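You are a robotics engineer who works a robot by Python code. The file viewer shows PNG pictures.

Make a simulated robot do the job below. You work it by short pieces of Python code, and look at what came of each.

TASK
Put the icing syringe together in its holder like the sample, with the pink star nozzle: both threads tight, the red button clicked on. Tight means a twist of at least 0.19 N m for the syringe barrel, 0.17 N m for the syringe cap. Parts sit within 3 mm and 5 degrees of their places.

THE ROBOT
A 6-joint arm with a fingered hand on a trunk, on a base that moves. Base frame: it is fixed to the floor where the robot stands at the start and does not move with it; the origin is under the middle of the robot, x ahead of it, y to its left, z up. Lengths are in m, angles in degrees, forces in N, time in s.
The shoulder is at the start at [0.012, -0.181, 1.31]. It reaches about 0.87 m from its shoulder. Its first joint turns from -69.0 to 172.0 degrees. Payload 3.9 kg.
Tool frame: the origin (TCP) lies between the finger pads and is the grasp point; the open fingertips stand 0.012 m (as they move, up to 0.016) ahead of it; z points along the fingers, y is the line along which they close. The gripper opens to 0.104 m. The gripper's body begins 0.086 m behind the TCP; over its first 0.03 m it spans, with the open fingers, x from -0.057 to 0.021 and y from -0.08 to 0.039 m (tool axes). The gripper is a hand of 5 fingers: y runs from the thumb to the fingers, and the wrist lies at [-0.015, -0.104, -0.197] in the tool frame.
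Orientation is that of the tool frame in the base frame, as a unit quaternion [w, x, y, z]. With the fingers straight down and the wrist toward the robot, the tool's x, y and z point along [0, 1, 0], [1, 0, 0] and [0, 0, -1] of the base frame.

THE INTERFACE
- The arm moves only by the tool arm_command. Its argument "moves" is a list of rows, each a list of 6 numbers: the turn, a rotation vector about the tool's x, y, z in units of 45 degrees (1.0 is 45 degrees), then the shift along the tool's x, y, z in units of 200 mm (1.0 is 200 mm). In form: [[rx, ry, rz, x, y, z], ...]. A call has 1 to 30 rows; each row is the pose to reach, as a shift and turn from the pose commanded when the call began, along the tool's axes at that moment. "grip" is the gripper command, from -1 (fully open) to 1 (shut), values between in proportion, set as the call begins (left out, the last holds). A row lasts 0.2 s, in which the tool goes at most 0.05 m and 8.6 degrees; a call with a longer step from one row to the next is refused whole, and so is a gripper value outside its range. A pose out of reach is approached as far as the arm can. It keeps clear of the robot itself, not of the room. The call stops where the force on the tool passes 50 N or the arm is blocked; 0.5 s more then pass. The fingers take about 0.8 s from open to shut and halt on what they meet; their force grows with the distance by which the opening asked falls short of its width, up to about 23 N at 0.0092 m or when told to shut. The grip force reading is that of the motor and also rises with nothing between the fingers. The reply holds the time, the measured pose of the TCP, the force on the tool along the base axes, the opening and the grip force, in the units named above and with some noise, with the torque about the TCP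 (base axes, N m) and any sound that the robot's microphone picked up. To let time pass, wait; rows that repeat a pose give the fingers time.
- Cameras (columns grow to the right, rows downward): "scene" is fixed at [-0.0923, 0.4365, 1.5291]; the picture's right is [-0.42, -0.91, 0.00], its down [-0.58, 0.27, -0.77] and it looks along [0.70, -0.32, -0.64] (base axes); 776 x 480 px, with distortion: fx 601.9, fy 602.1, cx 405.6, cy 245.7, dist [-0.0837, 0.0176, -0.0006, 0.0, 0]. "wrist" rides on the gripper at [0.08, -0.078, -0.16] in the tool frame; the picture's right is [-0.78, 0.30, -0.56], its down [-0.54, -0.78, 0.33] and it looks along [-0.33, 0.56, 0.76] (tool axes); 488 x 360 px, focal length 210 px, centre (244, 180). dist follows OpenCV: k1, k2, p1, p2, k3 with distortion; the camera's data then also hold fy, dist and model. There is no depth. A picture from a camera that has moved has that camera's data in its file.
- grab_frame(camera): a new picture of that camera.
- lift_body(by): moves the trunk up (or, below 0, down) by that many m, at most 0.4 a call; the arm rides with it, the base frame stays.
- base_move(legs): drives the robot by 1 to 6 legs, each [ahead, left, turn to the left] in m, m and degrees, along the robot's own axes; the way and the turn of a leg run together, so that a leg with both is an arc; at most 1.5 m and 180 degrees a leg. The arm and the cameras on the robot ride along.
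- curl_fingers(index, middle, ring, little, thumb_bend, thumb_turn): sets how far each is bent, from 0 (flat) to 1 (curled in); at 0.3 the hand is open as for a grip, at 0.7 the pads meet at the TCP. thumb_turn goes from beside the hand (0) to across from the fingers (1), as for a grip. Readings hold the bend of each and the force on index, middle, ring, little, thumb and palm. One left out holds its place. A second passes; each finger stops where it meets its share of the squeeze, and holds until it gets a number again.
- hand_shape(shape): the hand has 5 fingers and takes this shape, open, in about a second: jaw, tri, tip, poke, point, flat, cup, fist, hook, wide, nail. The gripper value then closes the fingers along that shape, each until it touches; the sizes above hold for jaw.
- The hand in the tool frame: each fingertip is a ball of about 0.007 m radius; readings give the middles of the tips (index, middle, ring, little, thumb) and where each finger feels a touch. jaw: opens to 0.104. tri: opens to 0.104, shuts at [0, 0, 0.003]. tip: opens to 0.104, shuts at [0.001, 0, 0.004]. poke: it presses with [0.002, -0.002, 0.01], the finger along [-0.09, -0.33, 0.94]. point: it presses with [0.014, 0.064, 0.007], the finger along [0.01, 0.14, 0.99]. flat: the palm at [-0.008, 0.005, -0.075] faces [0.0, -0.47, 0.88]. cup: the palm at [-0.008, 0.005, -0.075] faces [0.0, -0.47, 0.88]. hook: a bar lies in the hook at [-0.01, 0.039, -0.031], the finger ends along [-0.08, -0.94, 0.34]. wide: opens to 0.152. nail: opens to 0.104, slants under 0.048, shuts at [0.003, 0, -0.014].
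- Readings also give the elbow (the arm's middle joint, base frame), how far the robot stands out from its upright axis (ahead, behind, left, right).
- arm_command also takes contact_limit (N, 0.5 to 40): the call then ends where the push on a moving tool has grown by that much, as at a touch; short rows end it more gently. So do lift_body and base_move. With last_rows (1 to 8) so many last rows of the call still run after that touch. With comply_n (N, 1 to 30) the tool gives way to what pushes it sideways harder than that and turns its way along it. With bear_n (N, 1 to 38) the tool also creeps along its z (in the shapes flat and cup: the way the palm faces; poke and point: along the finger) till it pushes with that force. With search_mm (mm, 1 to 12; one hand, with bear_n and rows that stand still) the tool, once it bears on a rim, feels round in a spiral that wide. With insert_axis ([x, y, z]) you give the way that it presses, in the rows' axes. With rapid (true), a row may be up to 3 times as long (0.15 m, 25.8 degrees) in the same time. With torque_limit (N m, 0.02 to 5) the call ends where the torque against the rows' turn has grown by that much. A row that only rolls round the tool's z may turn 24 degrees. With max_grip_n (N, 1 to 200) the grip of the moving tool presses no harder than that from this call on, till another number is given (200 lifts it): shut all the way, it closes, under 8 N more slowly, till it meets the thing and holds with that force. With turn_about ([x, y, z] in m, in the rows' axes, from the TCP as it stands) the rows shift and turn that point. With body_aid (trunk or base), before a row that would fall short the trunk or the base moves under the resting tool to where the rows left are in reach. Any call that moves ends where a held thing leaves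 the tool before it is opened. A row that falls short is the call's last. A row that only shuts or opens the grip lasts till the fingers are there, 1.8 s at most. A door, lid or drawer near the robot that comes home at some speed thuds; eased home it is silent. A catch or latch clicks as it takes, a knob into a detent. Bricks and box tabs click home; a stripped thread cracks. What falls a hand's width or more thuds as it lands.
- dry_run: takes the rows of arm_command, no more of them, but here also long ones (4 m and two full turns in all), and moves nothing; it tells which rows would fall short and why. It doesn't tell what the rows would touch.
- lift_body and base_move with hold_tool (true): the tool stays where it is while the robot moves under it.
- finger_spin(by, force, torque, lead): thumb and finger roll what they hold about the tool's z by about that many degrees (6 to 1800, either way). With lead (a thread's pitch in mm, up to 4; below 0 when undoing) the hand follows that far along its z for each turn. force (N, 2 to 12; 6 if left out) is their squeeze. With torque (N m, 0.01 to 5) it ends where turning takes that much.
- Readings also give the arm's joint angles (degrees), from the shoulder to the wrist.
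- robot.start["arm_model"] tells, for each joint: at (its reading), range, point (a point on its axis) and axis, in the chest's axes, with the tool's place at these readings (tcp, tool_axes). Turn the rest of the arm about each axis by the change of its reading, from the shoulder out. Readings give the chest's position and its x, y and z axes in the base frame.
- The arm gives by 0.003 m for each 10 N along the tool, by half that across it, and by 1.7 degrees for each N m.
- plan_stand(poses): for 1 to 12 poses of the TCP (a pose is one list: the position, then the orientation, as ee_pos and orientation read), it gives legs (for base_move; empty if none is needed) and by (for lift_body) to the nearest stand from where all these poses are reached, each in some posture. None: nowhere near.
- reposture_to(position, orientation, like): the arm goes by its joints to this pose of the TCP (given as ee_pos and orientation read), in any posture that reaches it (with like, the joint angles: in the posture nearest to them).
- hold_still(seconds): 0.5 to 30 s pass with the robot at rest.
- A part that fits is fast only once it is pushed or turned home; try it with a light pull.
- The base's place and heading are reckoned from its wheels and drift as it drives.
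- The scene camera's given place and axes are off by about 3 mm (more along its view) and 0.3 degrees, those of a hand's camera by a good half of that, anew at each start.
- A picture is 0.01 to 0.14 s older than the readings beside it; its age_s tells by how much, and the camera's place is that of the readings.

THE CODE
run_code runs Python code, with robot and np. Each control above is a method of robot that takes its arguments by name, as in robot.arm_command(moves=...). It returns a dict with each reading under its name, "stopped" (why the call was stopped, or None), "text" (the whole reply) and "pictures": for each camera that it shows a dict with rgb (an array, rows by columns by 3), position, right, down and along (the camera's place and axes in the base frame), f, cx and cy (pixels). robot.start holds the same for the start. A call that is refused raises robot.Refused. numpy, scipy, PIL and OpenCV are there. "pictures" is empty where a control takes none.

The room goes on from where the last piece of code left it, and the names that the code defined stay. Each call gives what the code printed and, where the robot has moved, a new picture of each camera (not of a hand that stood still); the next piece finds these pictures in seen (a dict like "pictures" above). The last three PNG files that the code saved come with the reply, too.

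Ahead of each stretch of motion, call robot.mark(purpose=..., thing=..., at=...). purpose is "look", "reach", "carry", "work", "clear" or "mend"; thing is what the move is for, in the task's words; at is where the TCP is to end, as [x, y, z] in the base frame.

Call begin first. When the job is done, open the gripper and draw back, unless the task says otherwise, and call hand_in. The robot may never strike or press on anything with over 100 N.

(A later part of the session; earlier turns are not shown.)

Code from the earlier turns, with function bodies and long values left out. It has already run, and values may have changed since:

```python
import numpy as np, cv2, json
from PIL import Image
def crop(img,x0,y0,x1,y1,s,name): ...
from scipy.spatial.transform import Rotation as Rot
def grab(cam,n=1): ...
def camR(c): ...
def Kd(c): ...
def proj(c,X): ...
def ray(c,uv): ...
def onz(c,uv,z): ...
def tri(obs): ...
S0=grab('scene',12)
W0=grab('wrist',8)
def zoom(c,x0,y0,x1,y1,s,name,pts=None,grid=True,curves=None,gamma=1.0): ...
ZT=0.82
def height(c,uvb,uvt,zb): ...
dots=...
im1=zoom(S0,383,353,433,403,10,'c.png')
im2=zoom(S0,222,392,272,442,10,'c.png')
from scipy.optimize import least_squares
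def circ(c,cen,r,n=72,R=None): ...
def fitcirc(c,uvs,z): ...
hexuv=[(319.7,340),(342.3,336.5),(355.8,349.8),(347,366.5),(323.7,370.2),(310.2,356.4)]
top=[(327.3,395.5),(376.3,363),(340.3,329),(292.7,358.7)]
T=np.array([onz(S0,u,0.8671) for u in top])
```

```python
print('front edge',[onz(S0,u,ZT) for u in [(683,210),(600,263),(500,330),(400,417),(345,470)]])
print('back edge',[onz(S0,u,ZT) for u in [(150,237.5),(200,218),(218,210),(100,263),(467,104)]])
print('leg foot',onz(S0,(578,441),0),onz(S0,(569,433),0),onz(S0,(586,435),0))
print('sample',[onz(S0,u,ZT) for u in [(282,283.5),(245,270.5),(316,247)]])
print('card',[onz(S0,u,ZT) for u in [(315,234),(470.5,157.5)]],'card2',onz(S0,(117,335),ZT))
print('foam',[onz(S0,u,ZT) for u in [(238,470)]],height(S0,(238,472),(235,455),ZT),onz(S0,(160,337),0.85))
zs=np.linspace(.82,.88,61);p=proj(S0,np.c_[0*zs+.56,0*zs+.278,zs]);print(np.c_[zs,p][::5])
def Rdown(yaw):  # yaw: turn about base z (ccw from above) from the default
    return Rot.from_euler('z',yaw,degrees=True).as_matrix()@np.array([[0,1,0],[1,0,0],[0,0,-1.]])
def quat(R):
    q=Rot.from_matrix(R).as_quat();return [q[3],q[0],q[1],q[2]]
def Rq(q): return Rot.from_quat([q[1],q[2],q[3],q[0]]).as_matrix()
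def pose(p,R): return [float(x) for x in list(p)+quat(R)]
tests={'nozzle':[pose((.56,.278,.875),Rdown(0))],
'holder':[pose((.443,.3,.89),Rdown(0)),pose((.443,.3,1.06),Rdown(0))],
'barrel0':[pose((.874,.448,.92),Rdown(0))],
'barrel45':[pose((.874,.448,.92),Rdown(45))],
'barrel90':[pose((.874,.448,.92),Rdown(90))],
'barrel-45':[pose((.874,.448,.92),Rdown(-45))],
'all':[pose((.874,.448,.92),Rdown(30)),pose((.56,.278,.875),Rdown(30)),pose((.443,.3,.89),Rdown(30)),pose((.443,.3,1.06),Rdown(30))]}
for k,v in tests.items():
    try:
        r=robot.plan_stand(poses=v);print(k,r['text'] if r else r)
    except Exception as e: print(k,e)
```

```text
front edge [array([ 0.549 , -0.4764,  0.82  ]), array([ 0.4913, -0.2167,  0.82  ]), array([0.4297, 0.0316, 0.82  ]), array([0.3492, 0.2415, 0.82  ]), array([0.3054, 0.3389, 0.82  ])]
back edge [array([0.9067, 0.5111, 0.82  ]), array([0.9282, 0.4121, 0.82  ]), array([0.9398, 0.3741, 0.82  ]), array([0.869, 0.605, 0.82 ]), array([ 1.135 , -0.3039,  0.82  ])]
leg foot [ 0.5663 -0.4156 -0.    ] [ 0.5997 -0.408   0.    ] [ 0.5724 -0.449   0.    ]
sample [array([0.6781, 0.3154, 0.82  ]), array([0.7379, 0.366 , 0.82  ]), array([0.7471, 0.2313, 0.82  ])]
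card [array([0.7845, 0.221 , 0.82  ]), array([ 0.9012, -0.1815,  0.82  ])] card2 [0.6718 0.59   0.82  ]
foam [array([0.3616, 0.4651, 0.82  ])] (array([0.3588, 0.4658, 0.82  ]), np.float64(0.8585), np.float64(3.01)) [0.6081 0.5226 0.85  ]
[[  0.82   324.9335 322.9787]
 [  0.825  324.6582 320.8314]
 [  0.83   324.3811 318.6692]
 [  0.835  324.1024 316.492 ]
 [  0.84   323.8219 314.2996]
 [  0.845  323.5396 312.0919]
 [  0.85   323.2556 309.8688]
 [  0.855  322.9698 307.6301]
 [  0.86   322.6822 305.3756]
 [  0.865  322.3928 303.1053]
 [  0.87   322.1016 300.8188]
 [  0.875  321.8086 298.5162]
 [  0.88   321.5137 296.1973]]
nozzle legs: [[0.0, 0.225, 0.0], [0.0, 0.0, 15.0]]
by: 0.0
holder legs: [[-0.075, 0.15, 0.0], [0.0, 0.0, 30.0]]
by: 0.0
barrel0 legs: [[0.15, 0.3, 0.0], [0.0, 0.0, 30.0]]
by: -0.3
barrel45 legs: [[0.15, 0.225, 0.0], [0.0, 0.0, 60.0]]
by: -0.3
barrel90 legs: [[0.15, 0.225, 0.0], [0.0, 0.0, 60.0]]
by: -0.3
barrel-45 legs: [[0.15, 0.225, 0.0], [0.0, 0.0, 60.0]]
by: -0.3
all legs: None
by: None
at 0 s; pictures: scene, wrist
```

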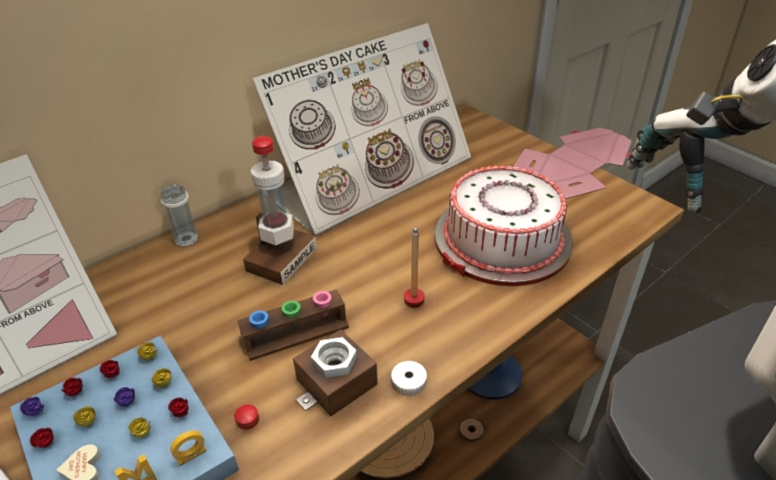

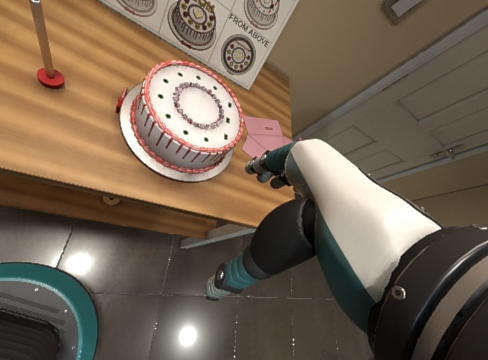

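```python
AM=robot.start['arm_model']
q0=np.array(AM['at']);JP=np.array(AM['point']);JA=np.array(AM['axis']);JR=np.array(AM['range'])
act=[0,1,3,4,5,6]
for i in act: JA[i]/=np.linalg.norm(JA[i])
T0p=np.array(AM['tcp']);T0R=np.array(AM['tool_axes']).T
u,s,vt=np.linalg.svd(T0R);T0R=u@vt
def rod(a,t):
    K=np.array([[0,-a[2],a[1]],[a[2],0,-a[0]],[-a[1],a[0],0]]);return np.eye(3)+np.sin(t)*K+(1-np.cos(t))*K@K
def fk(q):
    R=np.eye(3);p=np.zeros(3);pts=[];ax=[]
    for i in act:
        pts.append(R@JP[i]+p);ax.append(R@JA[i])
        Ri=rod(JA[i],np.radians(q[i]-q0[i]))
        p=R@(JP[i]-Ri@JP[i])+p;R=R@Ri
    return R@T0p+p,R@T0R,np.array(pts),np.array(ax)
def rlog(R):
    w=np.array([R[2,1]-R[1,2],R[0,2]-R[2,0],R[1,0]-R[0,1]])/2;s=np.linalg.norm(w);c=(np.trace(R)-1)/2
    return w if s<1e-9 else w/s*np.arctan2(s,c)
def ik(p,R,q,it=40):
    q=np.array(q,float)
    for k in range(it):
        pp,RR,pts,ax=fk(q)
        e=np.r_[p-pp,0.2*rlog(R@RR.T)]
        if np.linalg.norm(e)<2e-4:break
        J=np.vstack([np.cross(ax,pp-pts).T,0.2*ax.T])
        dq=np.linalg.solve(J.T@J+2e-5*np.eye(6),J.T@e)
        m=np.abs(dq).max()
        if m>.4:dq*=.4/m
        q[act]+=np.degrees(dq);q=np.clip(q,JR[:,0],JR[:,1])
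    return q,np.linalg.norm(e)
def chest(x,y,h,dz=0):
    Rz=Rot.from_euler('z',h,degrees=True).as_matrix()
    return np.array([x,y,0])+Rz@np.array([-0.0257,-0.0032,1.3106+dz]),Rz@np.array(robot.start['chest axes']).T
def ikw(st,p,R,q,it=40):
    c,C=chest(*st);return ik(C.T@(np.array(p)-c),C.T@R,q,it)
print(ikw((-.001,0,0,0),robot.start['ee_pos'],Rq(robot.start['orientation']),q0))
# table frame
E=[onz(S0,u,ZT) for u in [(327.3,395.5)]]
ang=16.5;nv=np.array([np.cos(np.radians(ang)),np.sin(np.radians(ang)),0]);tv=np.array([-nv[1],nv[0],0])
def nt(p): return np.array([np.dot(p[:2],nv[:2]),np.dot(p[:2],tv[:2])])
def fromnt(n,t,z=0): return n*nv+t*tv+np.array([0,0,z])
HOLD=np.array([.443,.300]);NOZ=np.array([.560,.278]);BAR=np.array([.874,.448]);PLU=np.array([.548,.126]);CAP=np.array([.3997,.205]);BUT=np.array([.4327,.4355])
for k,v in dict(h=HOLD,n=NOZ,b=BAR,p=PLU,c=CAP,u=BUT).items():print(k,nt(v))
zoom(S0,480,150,776,480,3,'a.png')
zoom(S0,0,100,260,400,4,'b.png')
zoom(W0,0,140,260,360,4,'c.png',gamma=.6)
```

```text
(array([-37.2909, 143.7719,   0.    , 143.8359,  13.3596, -42.1684,
       134.8175]), np.float64(0.0001270248090135328))
h [0.51   0.1618]
n [0.6159 0.1075]
b [0.9652 0.1813]
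p [ 0.5612 -0.0348]
c [0.4415 0.083 ]
u [0.5386 0.2947]
at 0 s; pictures: a.png, b.png, c.png
```

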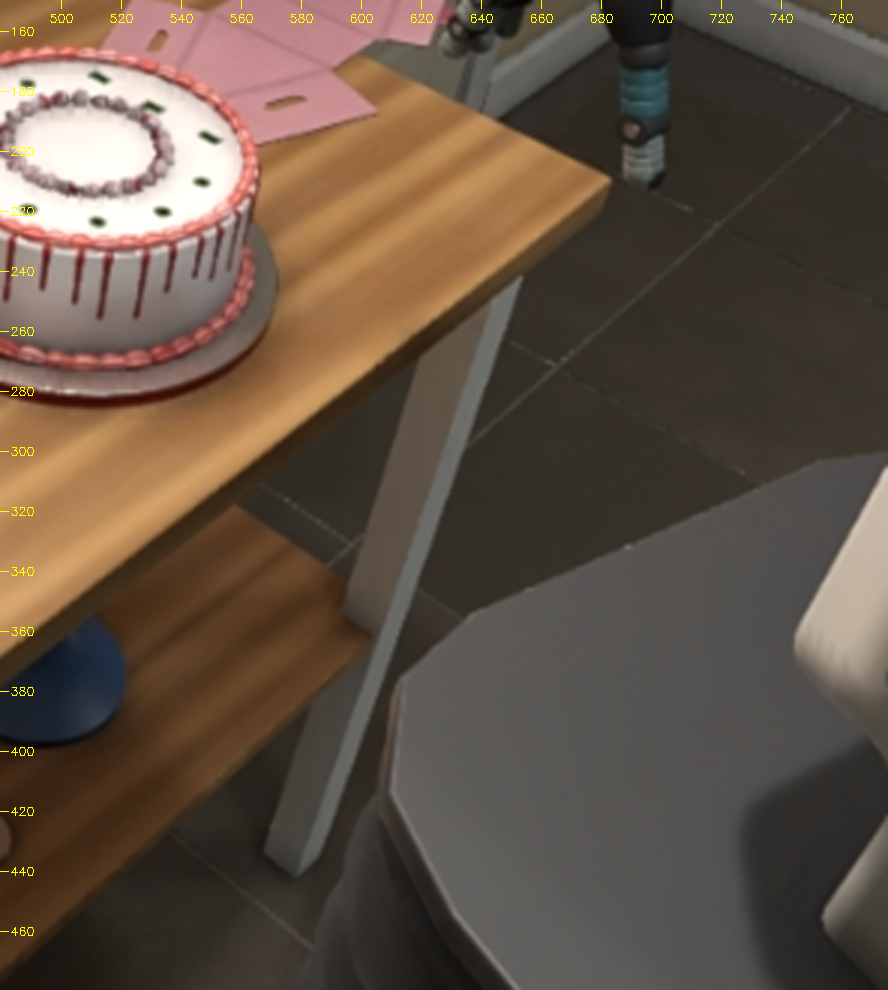

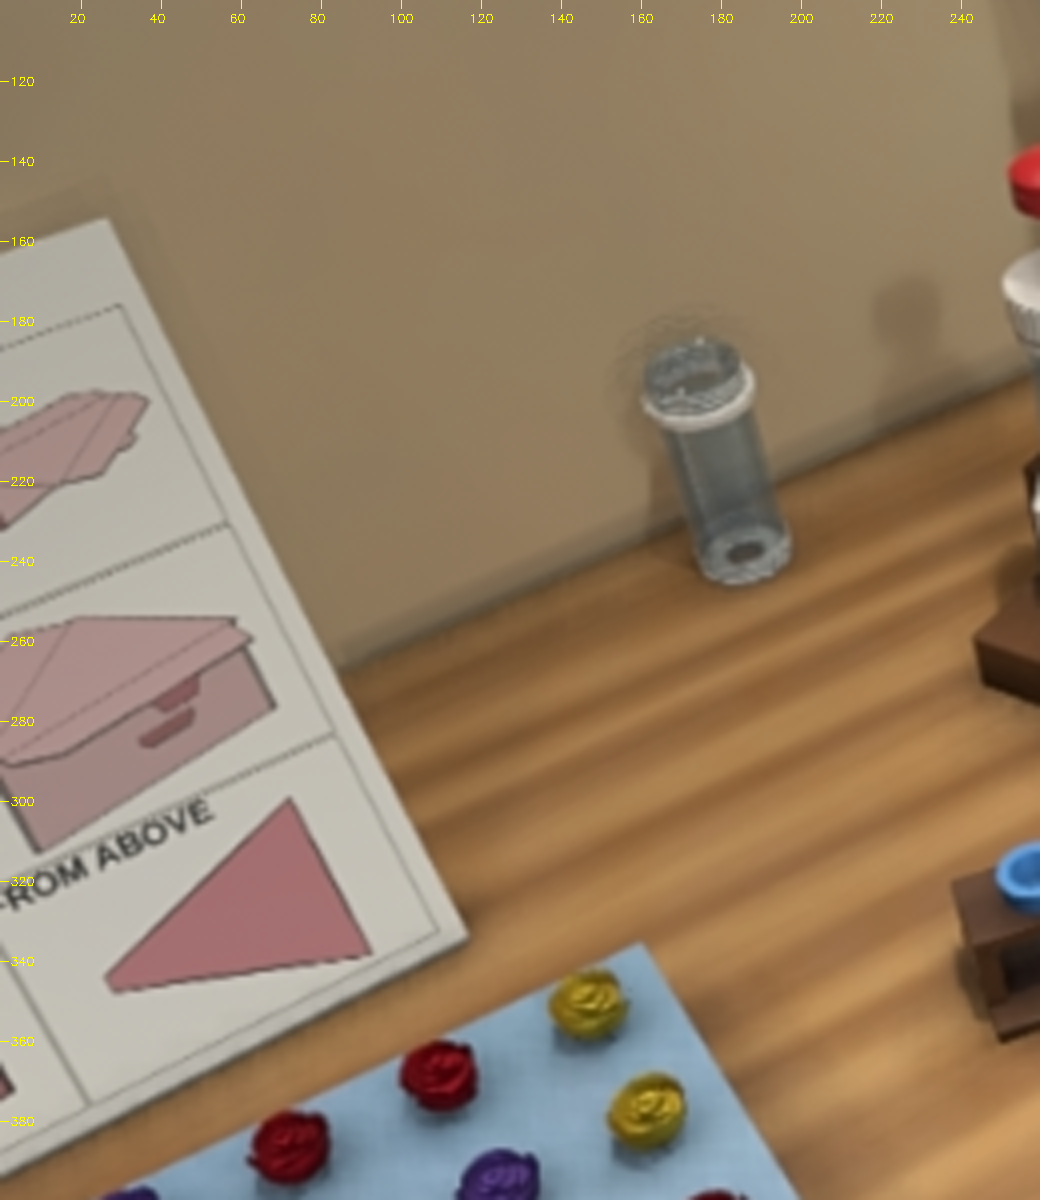

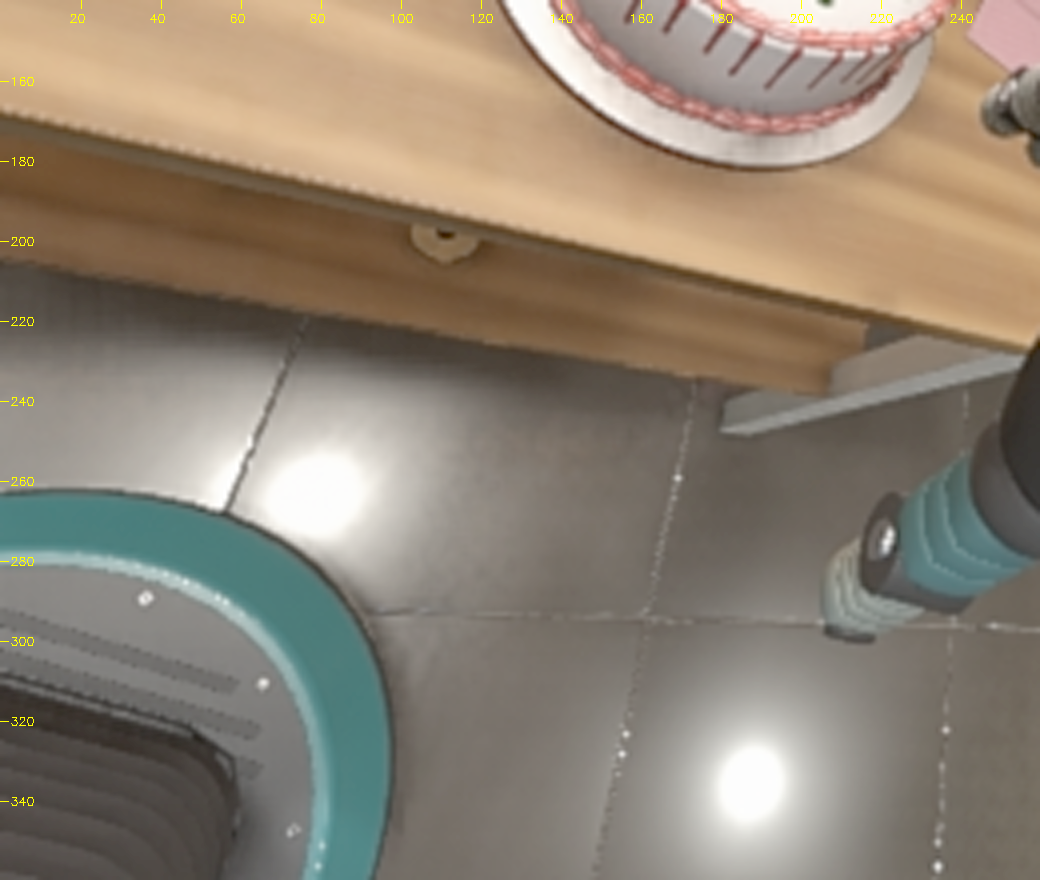

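```python
for z in (0,.2,.4,.6,.8,.9,1.0,1.1,1.2,1.3):
    print(z,proj(S0,[0,0,z])[0].round(),[onz(S0,u,z)[:2].round(3) for u in [(776,300),(752,304),(636,355),(612,377),(609,410),(630,455),(650,480)]])
print('white',[[onz(S0,u,z)[:2].round(3) for u in [(745,365),(755,457),(776,305)]] for z in (1.0,1.1,1.2,1.3)])
print('shelf corner',tri([(S0,(603,361)),(W0,(207,238))]),tri([(S0,(578,441)),(W0,(180,247.5))]))
for z in (0.15,.2,.3):
    print(z,[onz(W0,u,z)[:2].round(3) for u in [(0,262),(25,262),(57,268),(85,286),(97,320),(93,358)]])
for z in (0.5,.7,.9):
    print(z,[onz(W0,u,z)[:2].round(3) for u in [(0,310),(48,323),(58,333),(57,350)]])
print([nt(onz(W0,u,ZT)) for u in [(0,168),(120,195),(250,226)]])
```

```text
0 [577. 727.] [array([ 0.72 , -1.442]), array([ 0.745, -1.341]), array([ 0.746, -0.787]), array([ 0.708, -0.655]), array([ 0.613, -0.566]), array([ 0.464, -0.523]), array([ 0.378, -0.522])]
0.2 [599. 705.] [array([ 0.614, -1.196]), array([ 0.635, -1.108]), array([ 0.636, -0.627]), array([ 0.604, -0.513]), array([ 0.52 , -0.435]), array([ 0.391, -0.397]), array([ 0.316, -0.396])]
0.4 [626. 675.] [array([ 0.507, -0.95 ]), array([ 0.526, -0.876]), array([ 0.526, -0.467]), array([ 0.499, -0.37 ]), array([ 0.428, -0.304]), array([ 0.318, -0.272]), array([ 0.255, -0.271])]
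0.6 [662. 635.] [array([ 0.401, -0.705]), array([ 0.416, -0.643]), array([ 0.417, -0.307]), array([ 0.394, -0.227]), array([ 0.336, -0.173]), array([ 0.246, -0.146]), array([ 0.193, -0.146])]
0.8 [712. 579.] [array([ 0.295, -0.459]), array([ 0.307, -0.411]), array([ 0.307, -0.147]), array([ 0.289, -0.084]), array([ 0.244, -0.042]), array([ 0.173, -0.021]), array([ 0.132, -0.02 ])]
0.9 [744. 542.] [array([ 0.242, -0.336]), array([ 0.252, -0.295]), array([ 0.252, -0.067]), array([ 0.237, -0.013]), array([0.198, 0.024]), array([0.136, 0.042]), array([0.101, 0.042])]
1.0 [784. 495.] [array([ 0.189, -0.213]), array([ 0.197, -0.178]), array([0.198, 0.013]), array([0.185, 0.059]), array([0.152, 0.09 ]), array([0.1  , 0.105]), array([0.07 , 0.105])]
1.1 [833. 436.] [array([ 0.136, -0.091]), array([ 0.143, -0.062]), array([0.143, 0.093]), array([0.132, 0.13 ]), array([0.105, 0.155]), array([0.064, 0.167]), array([0.04 , 0.168])]
1.2 [896. 358.] [array([0.082, 0.032]), array([0.088, 0.054]), array([0.088, 0.173]), array([0.08 , 0.201]), array([0.059, 0.221]), array([0.027, 0.23 ]), array([0.009, 0.23 ])]
1.3 [977. 254.] [array([0.029, 0.155]), array([0.033, 0.17 ]), array([0.033, 0.253]), array([0.028, 0.273]), array([0.013, 0.286]), array([-0.009,  0.293]), array([-0.022,  0.293])]
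white [[array([ 0.131, -0.091]), array([ 0.042, -0.007]), array([ 0.182, -0.206])], [array([0.089, 0.009]), array([0.017, 0.077]), array([ 0.13 , -0.084])], [array([0.047, 0.108]), array([-0.009,  0.16 ]), array([0.079, 0.037])], [array([0.004, 0.208]), array([-0.034,  0.244]), array([0.027, 0.158])]]
shelf corner (array([ 0.5788, -0.424 ,  0.3418]), [array([0.4 , 0.16]), array([-0.04, -0.24])]) (array([ 0.5678, -0.4224, -0.009 ]), [array([0.98, 0.41]), array([-0.08, -0.53])])
0.15 [array([0.245, 0.148]), array([0.268, 0.091]), array([ 0.283, -0.001]), array([ 0.261, -0.117]), array([ 0.176, -0.219]), array([ 0.073, -0.275])]
0.2 [array([0.248, 0.136]), array([0.27 , 0.082]), array([ 0.284, -0.006]), array([ 0.263, -0.116]), array([ 0.182, -0.214]), array([ 0.085, -0.267])]
0.3 [array([0.254, 0.112]), array([0.274, 0.064]), array([ 0.287, -0.016]), array([ 0.268, -0.115]), array([ 0.195, -0.203]), array([ 0.107, -0.251])]
0.5 [array([0.188, 0.002]), array([ 0.189, -0.092]), array([ 0.177, -0.122]), array([ 0.149, -0.14 ])]
0.7 [array([ 0.222, -0.027]), array([ 0.223, -0.095]), array([ 0.214, -0.117]), array([ 0.194, -0.131])]
0.9 [array([ 0.256, -0.057]), array([ 0.256, -0.099]), array([ 0.251, -0.112]), array([ 0.238, -0.121])]
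[array([ 0.3894, -0.0417]), array([ 0.3906, -0.1919]), array([ 0.3886, -0.469 ])]
at 0 s; pictures: none, as the robot has not moved
```

```python
import time
rng=np.random.default_rng(0)
def allik(st,p,R,n=40):
    out=[]
    for k in range(n):
        q=JR[:,0]+rng.random(7)*(JR[:,1]-JR[:,0])
        q,e=ikw(st,p,R,q,50)
        if e<5e-4 and not any(np.abs(q-o).max()<3 for o in out): out.append(q)
    return out
def stand(n,t,h,dz):
    p=fromnt(n,t);return (p[0],p[1],h+ang,dz)
def elbow(st,q):
    c,C=chest(*st);return c+C@fk(q)[2][2]
t0=time.time()
for st in [stand(0,.15,20,0),stand(0,.15,20,-.15),stand(0.0,.2,0,-.15)]:
    print('stand',np.round(st,3))
    for yaw in (-60,-30,0,30,60,90,120,150):
        sols=allik(st,[*HOLD,.97],Rdown(yaw+ang),25)
        print(yaw,[ (q[act].round(0).astype(int).tolist(),round(elbow(st,q)[2],2)) for q in sols])
print(time.time()-t0)
```

```text
stand [-0.043  0.144 36.5    0.   ]
-60 [([24, -15, 106, 123, 112, -126], np.float64(1.03))]
-30 []
0 [([15, -22, 108, -33, -86, 10], np.float64(1.02))]
30 [([16, -11, 114, -5, -93, -12], np.float64(1.01))]
60 [([19, 1, 112, 24, -100, -29], np.float64(1.01)), ([20, 22, 98, -136, 86, 148], np.float64(1.03))]
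90 [([26, 7, 103, 45, -109, -50], np.float64(1.03)), ([27, 20, 84, -125, 97, 117], np.float64(1.05))]
120 [([37, 16, 69, -127, 112, 87], np.float64(1.07))]
150 []
stand [-0.043  0.144 36.5   -0.15 ]
-60 []
-30 []
0 []
30 []
60 [([38, 24, 104, -131, 106, 159], np.float64(0.94))]
90 [([43, 22, 90, -121, 113, 131], np.float64(0.96))]
120 []
150 []
stand [-0.057  0.192 16.5   -0.15 ]
-60 []
-30 []
0 []
30 []
60 [([44, 1, 92, -145, 112, 140], np.float64(0.94))]
90 []
120 []
150 []
14.466953754425049
at 0 s; pictures: none, as the robot has not moved
```

```python
def rotv(a,t,v):  # rotate v about unit a by t (broadcast)
    t=np.asarray(t)[...,None]
    return v*np.cos(t)+np.cross(a,v)*np.sin(t)+a*np.sum(a*v,-1,keepdims=True)*(1-np.cos(t))
def isect(p1,a1,p2,a2):
    s=np.linalg.lstsq(np.c_[a1,-a2],p2-p1,rcond=None)[0];return (p1+s[0]*a1+p2+s[1]*a2)/2,np.linalg.norm(p1+s[0]*a1-p2-s[1]*a2)
SH,e1=isect(JP[0],JA[0],JP[1],JA[1]);WC,e2=isect(JP[4],JA[4],JP[5],JA[5]);W2,e3=isect(JP[5],JA[5],JP[6],JA[6])
print(SH,WC,W2,e1,e2,e3,JA[4]@JA[5],JA[5]@JA[6],JA[0]@JA[1])
g4=np.linspace(2,144,300);gW=JP[3]+rotv(JA[3],np.radians(g4-q0[3]),WC-JP[3]);gd=np.linalg.norm(gW-SH,axis=1)
print(np.c_[g4,gd][::30])
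def sang(a,u,v):
    u=u-a*np.sum(a*u,-1,keepdims=True);v=v-a*np.sum(a*v,-1,keepdims=True)
    return np.arctan2(np.sum(a*np.cross(u,v),-1),np.sum(u*v,-1))
imax=gd.argmax()
G7=np.linspace(-172,172,173)
def wrap(q,i):
    m=JR[i].mean();return (q-m+180)%360-180+m
def fastik(p,R):
    D=R@T0R.T
    a7=D@JA[6];w2=p+D@(W2-T0p)
    d7=-np.radians(G7-q0[6])
    a6=rotv(a7,d7,D@JA[5]);W=w2+rotv(a7,d7,D@(WC-W2))
    d=np.linalg.norm(W-SH,axis=1)
    ok=(d<=gd[imax])&(d>=gd[-1])
    q4=np.interp(-d,-gd[imax:],g4[imax:]);t4=np.radians(q4-q0[3])
    u=JP[3]+rotv(JA[3],t4,WC-JP[3])-SH;v=W-SH
    a1,a2=JA[0],JA[1];c12=a1@a2;cr=np.cross(a1,a2)
    al=(c12*(u@a2)-v@a1)/(c12**2-1);be=(c12*(v@a1)-u@a2)/(c12**2-1)
    g2=(np.sum(u*u,1)-al**2-be**2-2*al*be*c12)/(cr@cr)
    ok=ok&(g2>=0);out=[]
    for sg in (1,-1):
        z=al[:,None]*a1+be[:,None]*a2+sg*np.sqrt(np.maximum(g2,0))[:,None]*cr
        t2=sang(a2,u,z);t1=sang(a1,z,v)
        F=lambda x:rotv(a1,t1,rotv(a2,t2,rotv(JA[3],t4,x)))
        a5=F(JA[4]);f=np.sum(a5*a6,1)-JA[4]@JA[5]
        idx=np.where(ok[1:]&ok[:-1]&(f[1:]*f[:-1]<=0))[0]
        if len(idx)==0:continue
        t5=sang(a5,F(JA[5]),a6);t6=sang(a6,rotv(a5,t5,F(JA[6])),a7)
        for i in idx:
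            i=i if abs(f[i])<abs(f[i+1]) else i+1
            q=q0+np.degrees([t1[i],t2[i],0,t4[i],t5[i],t6[i],-d7[i]])
            q=np.array([wrap(q[j],j) for j in range(7)]);q[2]=0
            if np.all(q>=JR[:,0])and np.all(q<=JR[:,1]):out.append(q)
    return out
def fik(st,p,R):
    c,C=chest(*st);return fastik(C.T@(np.array(p)-c),C.T@R)
t0=time.time()
print(fik(stand(0,.15,20,0),[*HOLD,.97],Rdown(60+ang)),time.time()-t0)
def fam(q): return ('U' if q[1]>85 else 'D')+('-' if q[5]<0 else '+')
yaws=np.arange(-90,151,10)
st=(0,0,0,0.03)
for z in (.97,):
  for x in (.4,.5,.6):
    for y in (-.5,-.4,-.3,-.2,-.1,0,.1):
        S=[fik(st,[x,y,z],Rdown(a)) for a in yaws]
        print(z,x,y,{f:[int(a) for a,s in zip(yaws,S) if any(fam(q)==f for q in s)] for f in ('U-','D-')})
print(time.time()-t0)
```

```text
[ 0.0392 -0.1777  0.0016] [ 0.2771 -0.2365 -0.0678] [ 0.3111 -0.1919 -0.042 ] 9.494794037152327e-06 1.2144450744544451e-05 5.516439937094708e-05 -8.092476244796849e-05 -3.9161970244218084e-05 5.6897327577315265e-06
[[  2.       0.6349]
 [ 16.2475   0.636 ]
 [ 30.495    0.6273]
 [ 44.7425   0.609 ]
 [ 58.99     0.5813]
 [ 73.2375   0.5447]
 [ 87.4849   0.4996]
 [101.7324   0.4469]
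 [115.9799   0.3874]
 [130.2274   0.3219]]
[array([  19.4308,    0.9926,    0.    ,  112.1701,   23.9667, -100.2099,
        -30.    ]), array([  19.9881,   21.9127,    0.    ,   98.452 , -135.6689,   86.4645,
        148.    ])] 0.00650334358215332
0.97 0.4 -0.5 {'U-': [-90, -80, -70, -60, -50, -40, 50], 'D-': [-90, -80, -70, -60, -50, -40, -30, 30, 40, 50, 60, 70, 80, 90]}
0.97 0.4 -0.4 {'U-': [-80, -70, -60, -50, -40, -30, -20, -10, 30, 40, 50, 60, 70, 80], 'D-': [-90, -80, -70, -60, -50, -40, -30, -20, -10, 0, 10, 20, 30, 40, 50, 60, 70, 80, 90, 100]}
0.97 0.4 -0.3 {'U-': [-40, -30, -20, -10, 0, 10, 20, 30, 40, 50, 60, 70], 'D-': [-90, -80, -70, -60, -50, -40, -30, -20, -10, 0, 10, 20, 30, 40, 50, 60, 70, 80, 90, 100]}
0.97 0.4 -0.2 {'U-': [10, 20, 30], 'D-': [-30, -20, -10, 0, 10, 20, 30, 40, 50, 60, 70, 80, 90]}
0.97 0.4 -0.1 {'U-': [], 'D-': [40, 50, 60, 70]}
0.97 0.4 0 {'U-': [], 'D-': []}
0.97 0.4 0.1 {'U-': [], 'D-': []}
0.97 0.5 -0.5 {'U-': [-70, -60, -50, -40, -30, -20, -10, 0], 'D-': [-90, -80, -70, -60, -50, -40, -30, -20, -10, 0, 10, 20, 30, 40, 50, 60]}
0.97 0.5 -0.4 {'U-': [-50, -40, -30, -20, -10, 0, 10, 20, 30], 'D-': [-90, -80, -70, -60, -50, -40, -30, -20, -10, 0, 10, 20, 30, 40, 50, 60, 70, 80, 90, 100]}
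0.97 0.5 -0.3 {'U-': [-10, 0, 10], 'D-': [-90, -80, -70, -60, -50, -40, -30, -20, -10, 0, 10, 20, 30, 40, 50, 60, 70, 80, 90]}
0.97 0.5 -0.2 {'U-': [], 'D-': [-90, -80, -70, -60, -50, -40, -30, -20, -10, 0, 10, 20, 30, 40, 50, 60, 70, 80, 90]}
0.97 0.5 -0.1 {'U-': [], 'D-': [10, 20, 30, 40, 50, 60, 70, 80, 90]}
0.97 0.5 0 {'U-': [], 'D-': [70, 80, 90, 100]}
0.97 0.5 0.1 {'U-': [], 'D-': []}
0.97 0.6 -0.5 {'U-': [], 'D-': [-80, -70, -60, -50, -40, -30, -20, -10, 0, 10, 20]}
0.97 0.6 -0.4 {'U-': [], 'D-': [-90, -80, -70, -60, -50, -40, -30, -20, -10, 0, 10, 20, 30, 40, 50]}
0.97 0.6 -0.3 {'U-': [], 'D-': [-90, -80, -70, -60, -50, -40, -30, -20, -10, 0, 10, 20, 30, 40, 50, 60, 70]}
0.97 0.6 -0.2 {'U-': [], 'D-': [-90, -80, -70, -60, -50, -40, -30, -20, -10, 0, 10, 20, 30, 40, 50, 60, 70, 80, 90]}
0.97 0.6 -0.1 {'U-': [], 'D-': [-90, -80, -30, -20, -10, 0, 10, 20, 30, 40, 50, 60, 70, 80, 90, 100]}
0.97 0.6 0 {'U-': [], 'D-': [30, 40, 50, 60, 70, 80, 90]}
0.97 0.6 0.1 {'U-': [], 'D-': [80]}
2.93597412109375
at 0 s; pictures: none, as the robot has not moved
```

```python
zoom(S0,600,120,720,220,8,'a.png',gamma=.7)
zoom(W0,270,0,488,200,5,'b.png',gamma=.6)
zoom(S0,420,60,560,160,7,'c.png',gamma=.8)
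print([nt(onz(S0,u,0)) for u in [(643,187),(660,177),(680,166)]])
print([nt(onz(S0,u,ZT)) for u in [(150,238.5),(200,218.5),(218,210.5),(100,262),(88,266.5)]])
print('sample', fitcirc(S0,[(258,225),(273.5,229.5),(292,223.5),(291.5,214.5)],0.915))
for z in (0.89,0.90,0.91,0.92):
    c=onz(S0,(275,220),z);print(z,nt(c),height(S0,(275,220),(262.5,141),z)[1:],height(S0,(275,220),(266.5,168.5),z)[1:])
print('card r',nt(onz(S0,(315,234),ZT)),[ (z,nt(onz(S0,(254,77),z))) for z in (1.0,1.03,1.06,1.09)])
print('card l',nt(onz(S0,(117,335),ZT)),[ (z,nt(onz(S0,(27,154),z))) for z in (1.0,1.03,1.06,1.09)])
```

```text
[array([ 1.0169, -1.8577]), array([ 1.0089, -1.9943]), array([ 0.9954, -2.1583])]
[array([1.0116, 0.2337]), array([1.0055, 0.1322]), array([1.0058, 0.0926]), array([1.0078, 0.3323]), array([1.0102, 0.3538])]
sample (array([0.7334, 0.2984, 0.915 ]), np.float64(0.030032526649081598), np.float64(0.0022548547685709505))
0.89 [0.8171 0.0646] (np.float64(1.0479), np.float64(0.93)) (np.float64(0.9964), np.float64(0.3))
0.9 [0.8049 0.0705] (np.float64(1.0554), np.float64(0.93)) (np.float64(1.0048), np.float64(0.3))
0.91 [0.7927 0.0765] (np.float64(1.0629), np.float64(0.93)) (np.float64(1.0131), np.float64(0.3))
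0.92 [0.7804 0.0824] (np.float64(1.0705), np.float64(0.93)) (np.float64(1.0214), np.float64(0.3))
card r [ 0.8149 -0.0109] [(1.0, array([ 1.1417, -0.1002])), (1.03, array([ 1.079 , -0.0693])), (1.06, array([ 1.0162, -0.0384])), (1.09, array([ 0.9535, -0.0075]))]
card l [0.8117 0.3749] [(1.0, array([1.1398, 0.3596])), (1.03, array([1.0771, 0.3644])), (1.06, array([1.0145, 0.3692])), (1.09, array([0.9519, 0.374 ]))]
at 0 s; pictures: a.png, b.png, c.png
```

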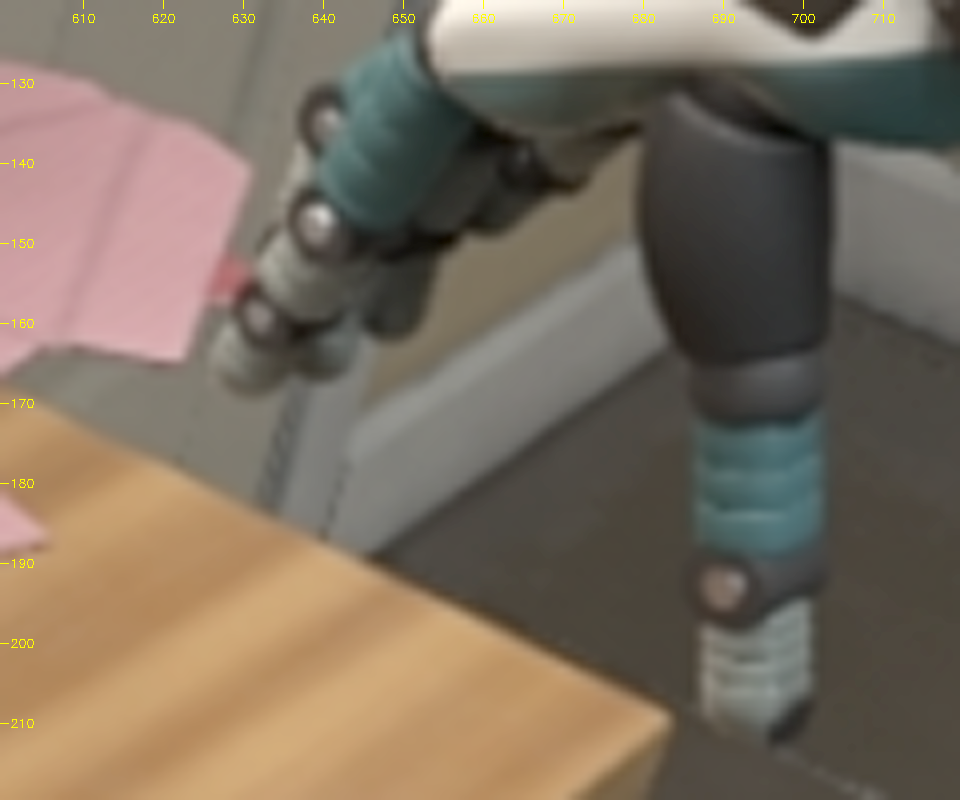

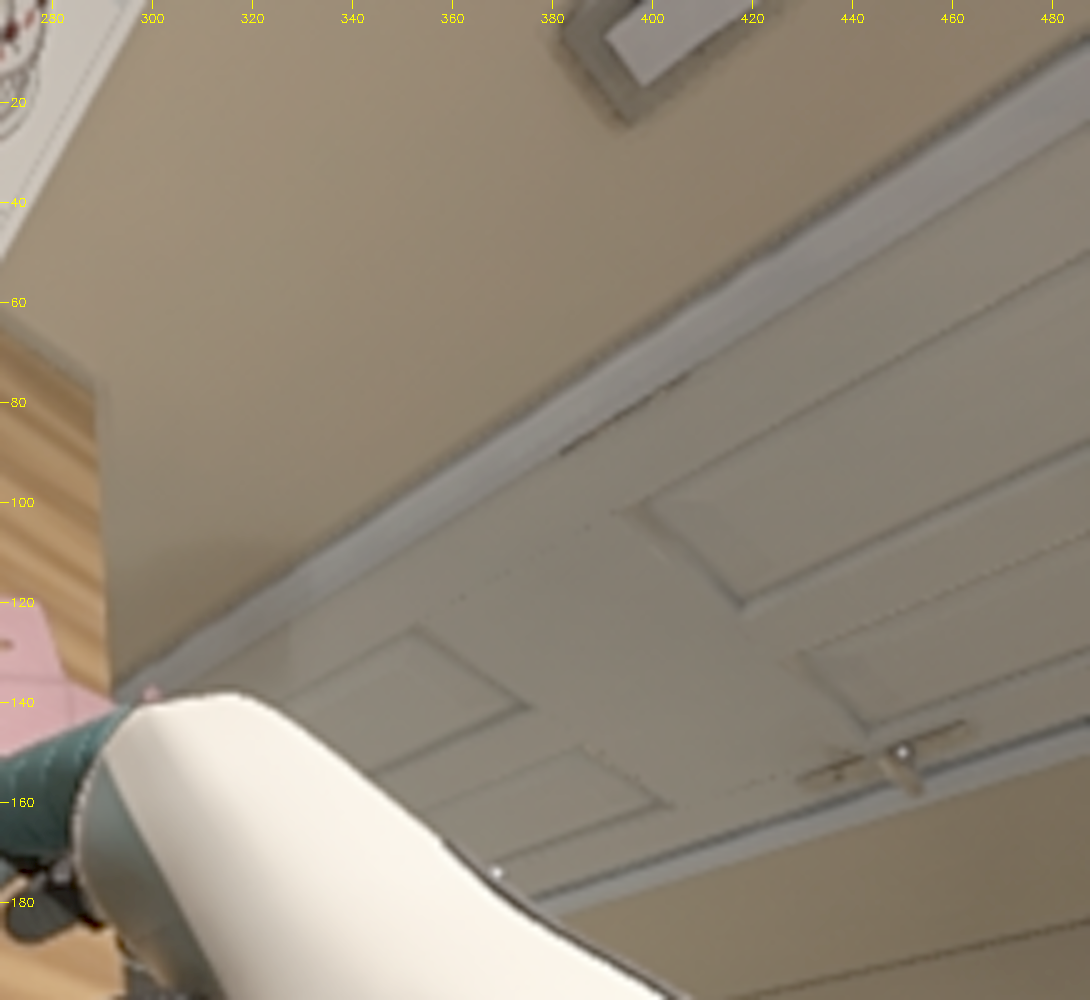

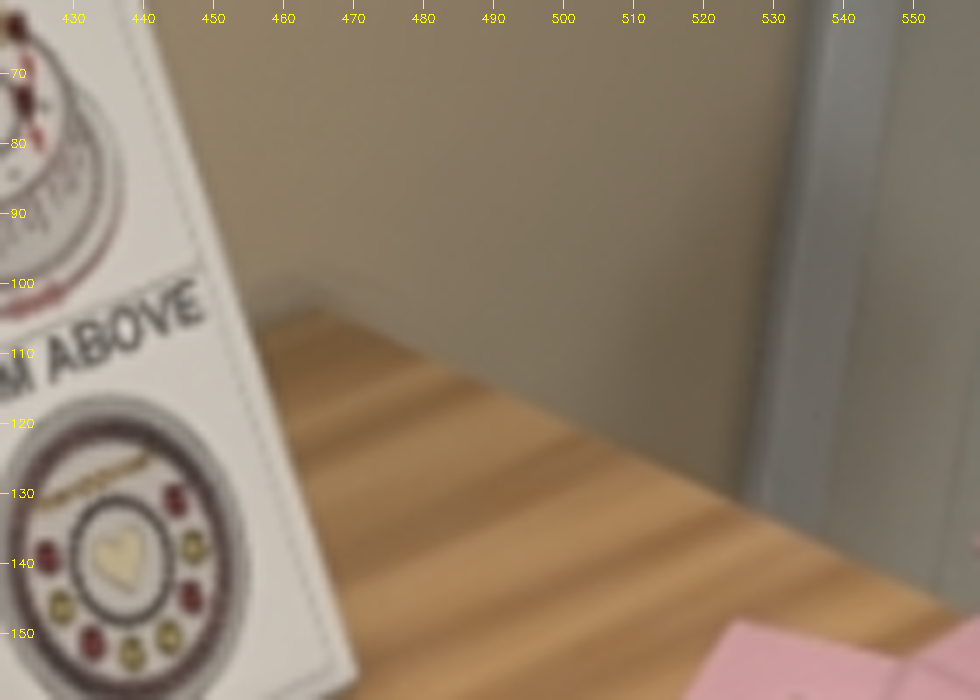

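```python
print([nt(onz(S0,u,0)) for u in [(646,189),(682,163.5)]])
def Rg(yaw,beta=0,alpha=0):  # yaw relative to the table normal; beta tilt about tool y
    return Rdown(yaw+ang)@Rot.from_euler('y',beta,degrees=True).as_matrix()@Rot.from_euler('x',alpha,degrees=True).as_matrix()
def okD(st,p,R,m=4):
    for q in fik(st,p,R):
        if q[1]<100 and abs(q[4])<115 and np.all((q-JR[:,0])[act]>m) and np.all((JR[:,1]-q)[act]>m) and q[3]>15: return q
    return None
def rng_(st,p,beta=0,ys=np.arange(-100,151,10)):
    ok=[okD(st,p,Rg(a,beta)) is not None for a in ys]
    runs=[];s=None
    for a,o in zip(list(ys)+[None],ok+[False]):
        if o and s is None:s=a
        if o:l=a
        if not o and s is not None:runs.append((int(s),int(l)));s=None
    return runs
t0=time.time()
for n,t,h in [(-.05,.16,30),(0,.16,30),(0,.2,35),(0.03,.19,34),(0.03,.19,45),(0.05,.15,50),(0,.1,45),(0,.25,20),(-.05,.2,40),(0.08,.2,45)]:
    st=stand(n,t,h,0.03)
    print((n,t,h))
    for nm,p in [('h.89',[*HOLD,.89]),('h.97',[*HOLD,.97]),('h1.05',[*HOLD,1.05]),('h1.13',[*HOLD,1.13]),('noz',[*NOZ,.872]),('plu',[*PLU,.95]),('cap',[*CAP,.83]),('but',[*BUT,.83])]:
        print('   ',nm,rng_(st,p),end='')
    print()
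    for dz in (0,-.15,-.3):
        st=stand(n,t,h,dz);print('    bar',dz,{b:rng_(st,[*BAR,.90],b,np.arange(-100,1,10)) for b in (15,30,45,60)})
print(time.time()-t0)
```

```text
[array([ 0.9989, -1.854 ]), array([ 1.0005, -2.1872])]
(-0.05, 0.16, 30)
    h.89 [(-90, 130)]    h.97 [(-70, 110)]    h1.05 [(-50, 110)]    h1.13 [(40, 100)]    noz [(-80, 90)]    plu [(-80, 120)]    cap [(-90, 140)]    but [(-50, 100)]
    bar 0 {15: [], 30: [], 45: [], 60: []}
    bar -0.15 {15: [], 30: [], 45: [], 60: []}
    bar -0.3 {15: [], 30: [], 45: [], 60: []}
(0, 0.16, 30)
    h.89 [(-80, 130)]    h.97 [(-60, 120)]    h1.05 [(-50, 110)]    h1.13 [(50, 100)]    noz [(-100, 120)]    plu [(-60, 130)]    cap [(-90, 140)]    but [(-70, 130)]
    bar 0 {15: [], 30: [], 45: [], 60: []}
    bar -0.15 {15: [], 30: [], 45: [], 60: []}
    bar -0.3 {15: [], 30: [], 45: [], 60: []}
(0, 0.2, 35)
    h.89 [(-70, 130)]    h.97 [(-50, 130)]    h1.05 [(-20, 40), (70, 130)]    h1.13 [(30, 30), (80, 120)]    noz [(-100, 130)]    plu [(-60, -40), (90, 130)]    cap [(-80, 150)]    but [(-100, 150)]
    bar 0 {15: [], 30: [], 45: [], 60: []}
    bar -0.15 {15: [], 30: [], 45: [], 60: []}
    bar -0.3 {15: [], 30: [], 45: [], 60: []}
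(0.03, 0.19, 34)
    h.89 [(-70, 140)]    h.97 [(-50, 130)]    h1.05 [(-30, 130)]    h1.13 [(40, 40), (80, 120)]    noz [(-90, 140)]    plu [(-60, -40), (100, 140)]    cap [(-80, 150)]    but [(-100, 150)]
    bar 0 {15: [], 30: [], 45: [], 60: []}
    bar -0.15 {15: [], 30: [], 45: [], 60: []}
    bar -0.3 {15: [], 30: [], 45: [], 60: [(-60, -40)]}
(0.03, 0.19, 45)
    h.89 [(-60, 150)]    h.97 [(-30, 20), (120, 150)]    h1.05 [(140, 150)]    h1.13 [(140, 150)]    noz [(-70, 150)]    plu [(-90, -90), (150, 150)]    cap [(-70, 150)]    but [(-90, 150)]
    bar 0 {15: [], 30: [], 45: [], 60: []}
    bar -0.15 {15: [], 30: [], 45: [(-40, -40)], 60: [(-60, -30)]}
    bar -0.3 {15: [], 30: [], 45: [(-60, -30)], 60: [(-70, -20)]}
(0.05, 0.15, 50)
    h.89 [(-50, 150)]    h.97 [(-30, 20), (130, 150)]    h1.05 [(150, 150)]    h1.13 []    noz [(-60, 150)]    plu []    cap [(-70, 150)]    but [(-80, 150)]
    bar 0 {15: [], 30: [], 45: [], 60: []}
    bar -0.15 {15: [], 30: [(-40, -30)], 45: [(-60, -20)], 60: [(-70, -20)]}
    bar -0.3 {15: [], 30: [(-50, -20)], 45: [(-70, -10)], 60: [(-80, -10)]}
(0, 0.1, 45)
    h.89 [(-60, 140)]    h.97 [(-40, 140)]    h1.05 [(-10, 130)]    h1.13 [(40, 50), (80, 130)]    noz [(-90, 150)]    plu [(-50, -30), (120, 150)]    cap [(-70, 150)]    but [(-70, 140)]
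    bar 0 {15: [], 30: [], 45: [], 60: []}
    bar -0.15 {15: [], 30: [], 45: [], 60: []}
    bar -0.3 {15: [], 30: [], 45: [], 60: []}
(0, 0.25, 20)
    h.89 [(-90, 120)]    h.97 [(-70, 110)]    h1.05 [(-60, 100)]    h1.13 [(40, 90)]    noz [(-100, 100)]    plu [(-80, 110)]    cap [(-100, 130)]    but [(-80, -70), (-20, 130)]
    bar 0 {15: [], 30: [], 45: [], 60: []}
    bar -0.15 {15: [], 30: [], 45: [], 60: []}
    bar -0.3 {15: [], 30: [], 45: [], 60: []}
(-0.05, 0.2, 40)
    h.89 [(-70, 140)]    h.97 [(-50, 140)]    h1.05 [(-10, 20), (80, 130)]    h1.13 [(10, 10), (90, 120)]    noz [(-100, 100)]    plu [(-70, -50), (80, 130)]    cap [(-80, 150)]    but [(-80, 130)]
    bar 0 {15: [], 30: [], 45: [], 60: []}
    bar -0.15 {15: [], 30: [], 45: [], 60: []}
    bar -0.3 {15: [], 30: [], 45: [], 60: []}
(0.08, 0.2, 45)
    h.89 [(-60, 150)]    h.97 [(-40, -10), (140, 150)]    h1.05 []    h1.13 []    noz [(-70, 150)]    plu []    cap [(-80, 50), (90, 150)]    but [(-80, 150)]
    bar 0 {15: [], 30: [], 45: [], 60: []}
    bar -0.15 {15: [(-30, -20)], 30: [(-60, -10)], 45: [(-80, -10)], 60: [(-90, -10)]}
    bar -0.3 {15: [(-30, -20)], 30: [(-70, -10)], 45: [(-90, -10)], 60: [(-90, -10)]}
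11.88456416130066
at 0 s; pictures: none, as the robot has not moved
```

```python
def okU(st,p,R,m=2):
    for q in fik(st,p,R):
        if q[1]>60 and abs(q[4])<115 and np.all((q-JR[:,0])[act]>m) and np.all((JR[:,1]-q)[act]>m) and q[3]>15: return q
    return None
def runs_(ok,ys):
    runs=[];s=None
    for a,o in zip(list(ys)+[None],list(ok)+[False]):
        if o and s is None:s=a
        if o:l=a
        if not o and s is not None:runs.append((int(s),int(l)));s=None
    return runs
ys=np.arange(-120,151,10)
for dz in (0.03,-.12,-.27):
  print('dz',dz)
  for x in (.3,.4,.5):
    print(x,{y:runs_([okU((0,0,0,dz),[x,y,.97],Rdown(a)) is not None for a in ys],ys) for y in (-.55,-.45,-.35,-.25)})
print('D high')
for z in (1.05,1.12):
  for x in (.45,.5,.55,.6):
    print(z,x,{y:runs_([okD((0,0,0,0.04),[x,y,z],Rdown(a)) is not None for a in ys],ys) for y in (-.45,-.38,-.3,-.22)})
for b in (20,40,60):
  for x in (.45,.5,.55):
    print('beta',b,x,{(y,z):runs_([okD((0,0,0,0.04),[x,y,z],Rg(a-ang,b)) is not None for a in ys],ys) for y in (-.3,-.22) for z in (.97,1.12)})
```

```text
dz 0.03
0.3 {-0.55: [(-120, -100), (60, 100)], -0.45: [(-120, -70), (80, 140)], -0.35: [(-90, -90), (-60, -50), (80, 150)], -0.25: [(10, 10), (40, 140)]}
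0.4 {-0.55: [(-110, -30), (0, 50)], -0.45: [(-100, -20), (10, 60)], -0.35: [(-60, 80)], -0.25: [(-20, 20), (40, 40), (60, 90)]}
0.5 {-0.55: [], -0.45: [(-60, -20), (20, 20)], -0.35: [(-30, -10), (10, 10), (30, 40)], -0.25: []}
dz -0.12
0.3 {-0.55: [(90, 150)], -0.45: [(-120, -100), (110, 150)], -0.35: [(-70, -60), (110, 150)], -0.25: [(90, 150)]}
0.4 {-0.55: [(-120, -70), (40, 80)], -0.45: [(-120, -50), (60, 150)], -0.35: [(-60, -20), (50, 150)], -0.25: [(10, 120)]}
0.5 {-0.55: [(-110, 40)], -0.45: [(-70, 70)], -0.35: [(-40, 110)], -0.25: [(0, 20), (40, 70)]}
dz -0.27
0.3 {-0.55: [(-120, -120), (80, 90)], -0.45: [(-120, -90), (100, 130)], -0.35: [(-80, -50), (100, 150)], -0.25: [(-20, 0), (70, 150)]}
0.4 {-0.55: [(-120, -50), (30, 80)], -0.45: [(-110, -40), (40, 130)], -0.35: [(-50, 0), (30, 150)], -0.25: [(0, 110)]}
0.5 {-0.55: [(-100, 40)], -0.45: [(-60, 90)], -0.35: [(-20, 100)], -0.25: [(20, 70)]}
D high
1.05 0.45 {-0.45: [(-80, 80)], -0.38: [(-70, 80)], -0.3: [(-70, 90)], -0.22: [(-40, 90)]}
1.05 0.5 {-0.45: [(-90, 70)], -0.38: [(-80, 70)], -0.3: [(-80, 80)], -0.22: [(-80, 70)]}
1.05 0.55 {-0.45: [(-120, 70)], -0.38: [(-100, 80)], -0.3: [(-90, 70)], -0.22: [(-90, 70)]}
1.05 0.6 {-0.45: [(-100, 40)], -0.38: [(-110, 60)], -0.3: [(-110, 80)], -0.22: [(-110, 100)]}
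1.12 0.45 {-0.45: [(-50, -10), (10, 70)], -0.38: [(-30, 70)], -0.3: [(0, 80)], -0.22: [(-40, -20), (40, 70)]}
1.12 0.5 {-0.45: [(-70, 60)], -0.38: [(-50, 70)], -0.3: [(-60, 70)], -0.22: [(-70, 40)]}
1.12 0.55 {-0.45: [(-100, 70)], -0.38: [(-80, 60)], -0.3: [(-70, 60)], -0.22: [(-70, 50)]}
1.12 0.6 {-0.45: [(-110, 50)], -0.38: [(-110, 70)], -0.3: [(-90, 70)], -0.22: [(-80, 70)]}
beta 20 0.45 {(-0.3, 0.97): [(-120, 70)], (-0.3, 1.12): [(-90, 50)], (-0.22, 0.97): [(-60, 60)], (-0.22, 1.12): [(-50, 60)]}
beta 20 0.5 {(-0.3, 0.97): [(-120, 70)], (-0.3, 1.12): [(-100, 50)], (-0.22, 0.97): [(-120, 70)], (-0.22, 1.12): [(-60, 50)]}
beta 20 0.55 {(-0.3, 0.97): [(-120, 60)], (-0.3, 1.12): [(-100, 40)], (-0.22, 0.97): [(-120, 70)], (-0.22, 1.12): [(-100, 40)]}
beta 40 0.45 {(-0.3, 0.97): [(-120, 50)], (-0.3, 1.12): [(-120, -40), (-10, 40)], (-0.22, 0.97): [(-70, 60)], (-0.22, 1.12): [(-60, 50)]}
beta 40 0.5 {(-0.3, 0.97): [(-120, 50)], (-0.3, 1.12): [(-120, 40)], (-0.22, 0.97): [(-120, -120), (-80, 60)], (-0.22, 1.12): [(-60, 40)]}
beta 40 0.55 {(-0.3, 0.97): [(-120, 30)], (-0.3, 1.12): [(-120, 40)], (-0.22, 0.97): [(-120, 40)], (-0.22, 1.12): [(-120, -110), (-70, 40)]}
beta 60 0.45 {(-0.3, 0.97): [(-120, 40)], (-0.3, 1.12): [(-120, -120), (-100, -50), (20, 40)], (-0.22, 0.97): [(-80, 40)], (-0.22, 1.12): [(-60, 40)]}
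beta 60 0.5 {(-0.3, 0.97): [(-120, 20)], (-0.3, 1.12): [(-120, 30)], (-0.22, 0.97): [(-110, -110), (-90, 40)], (-0.22, 1.12): [(-70, 40)]}
beta 60 0.55 {(-0.3, 0.97): [(-120, 10)], (-0.3, 1.12): [(-120, 30)], (-0.22, 0.97): [(-120, 20)], (-0.22, 1.12): [(-70, 40)]}
at 0 s; pictures: none, as the robot has not moved
```

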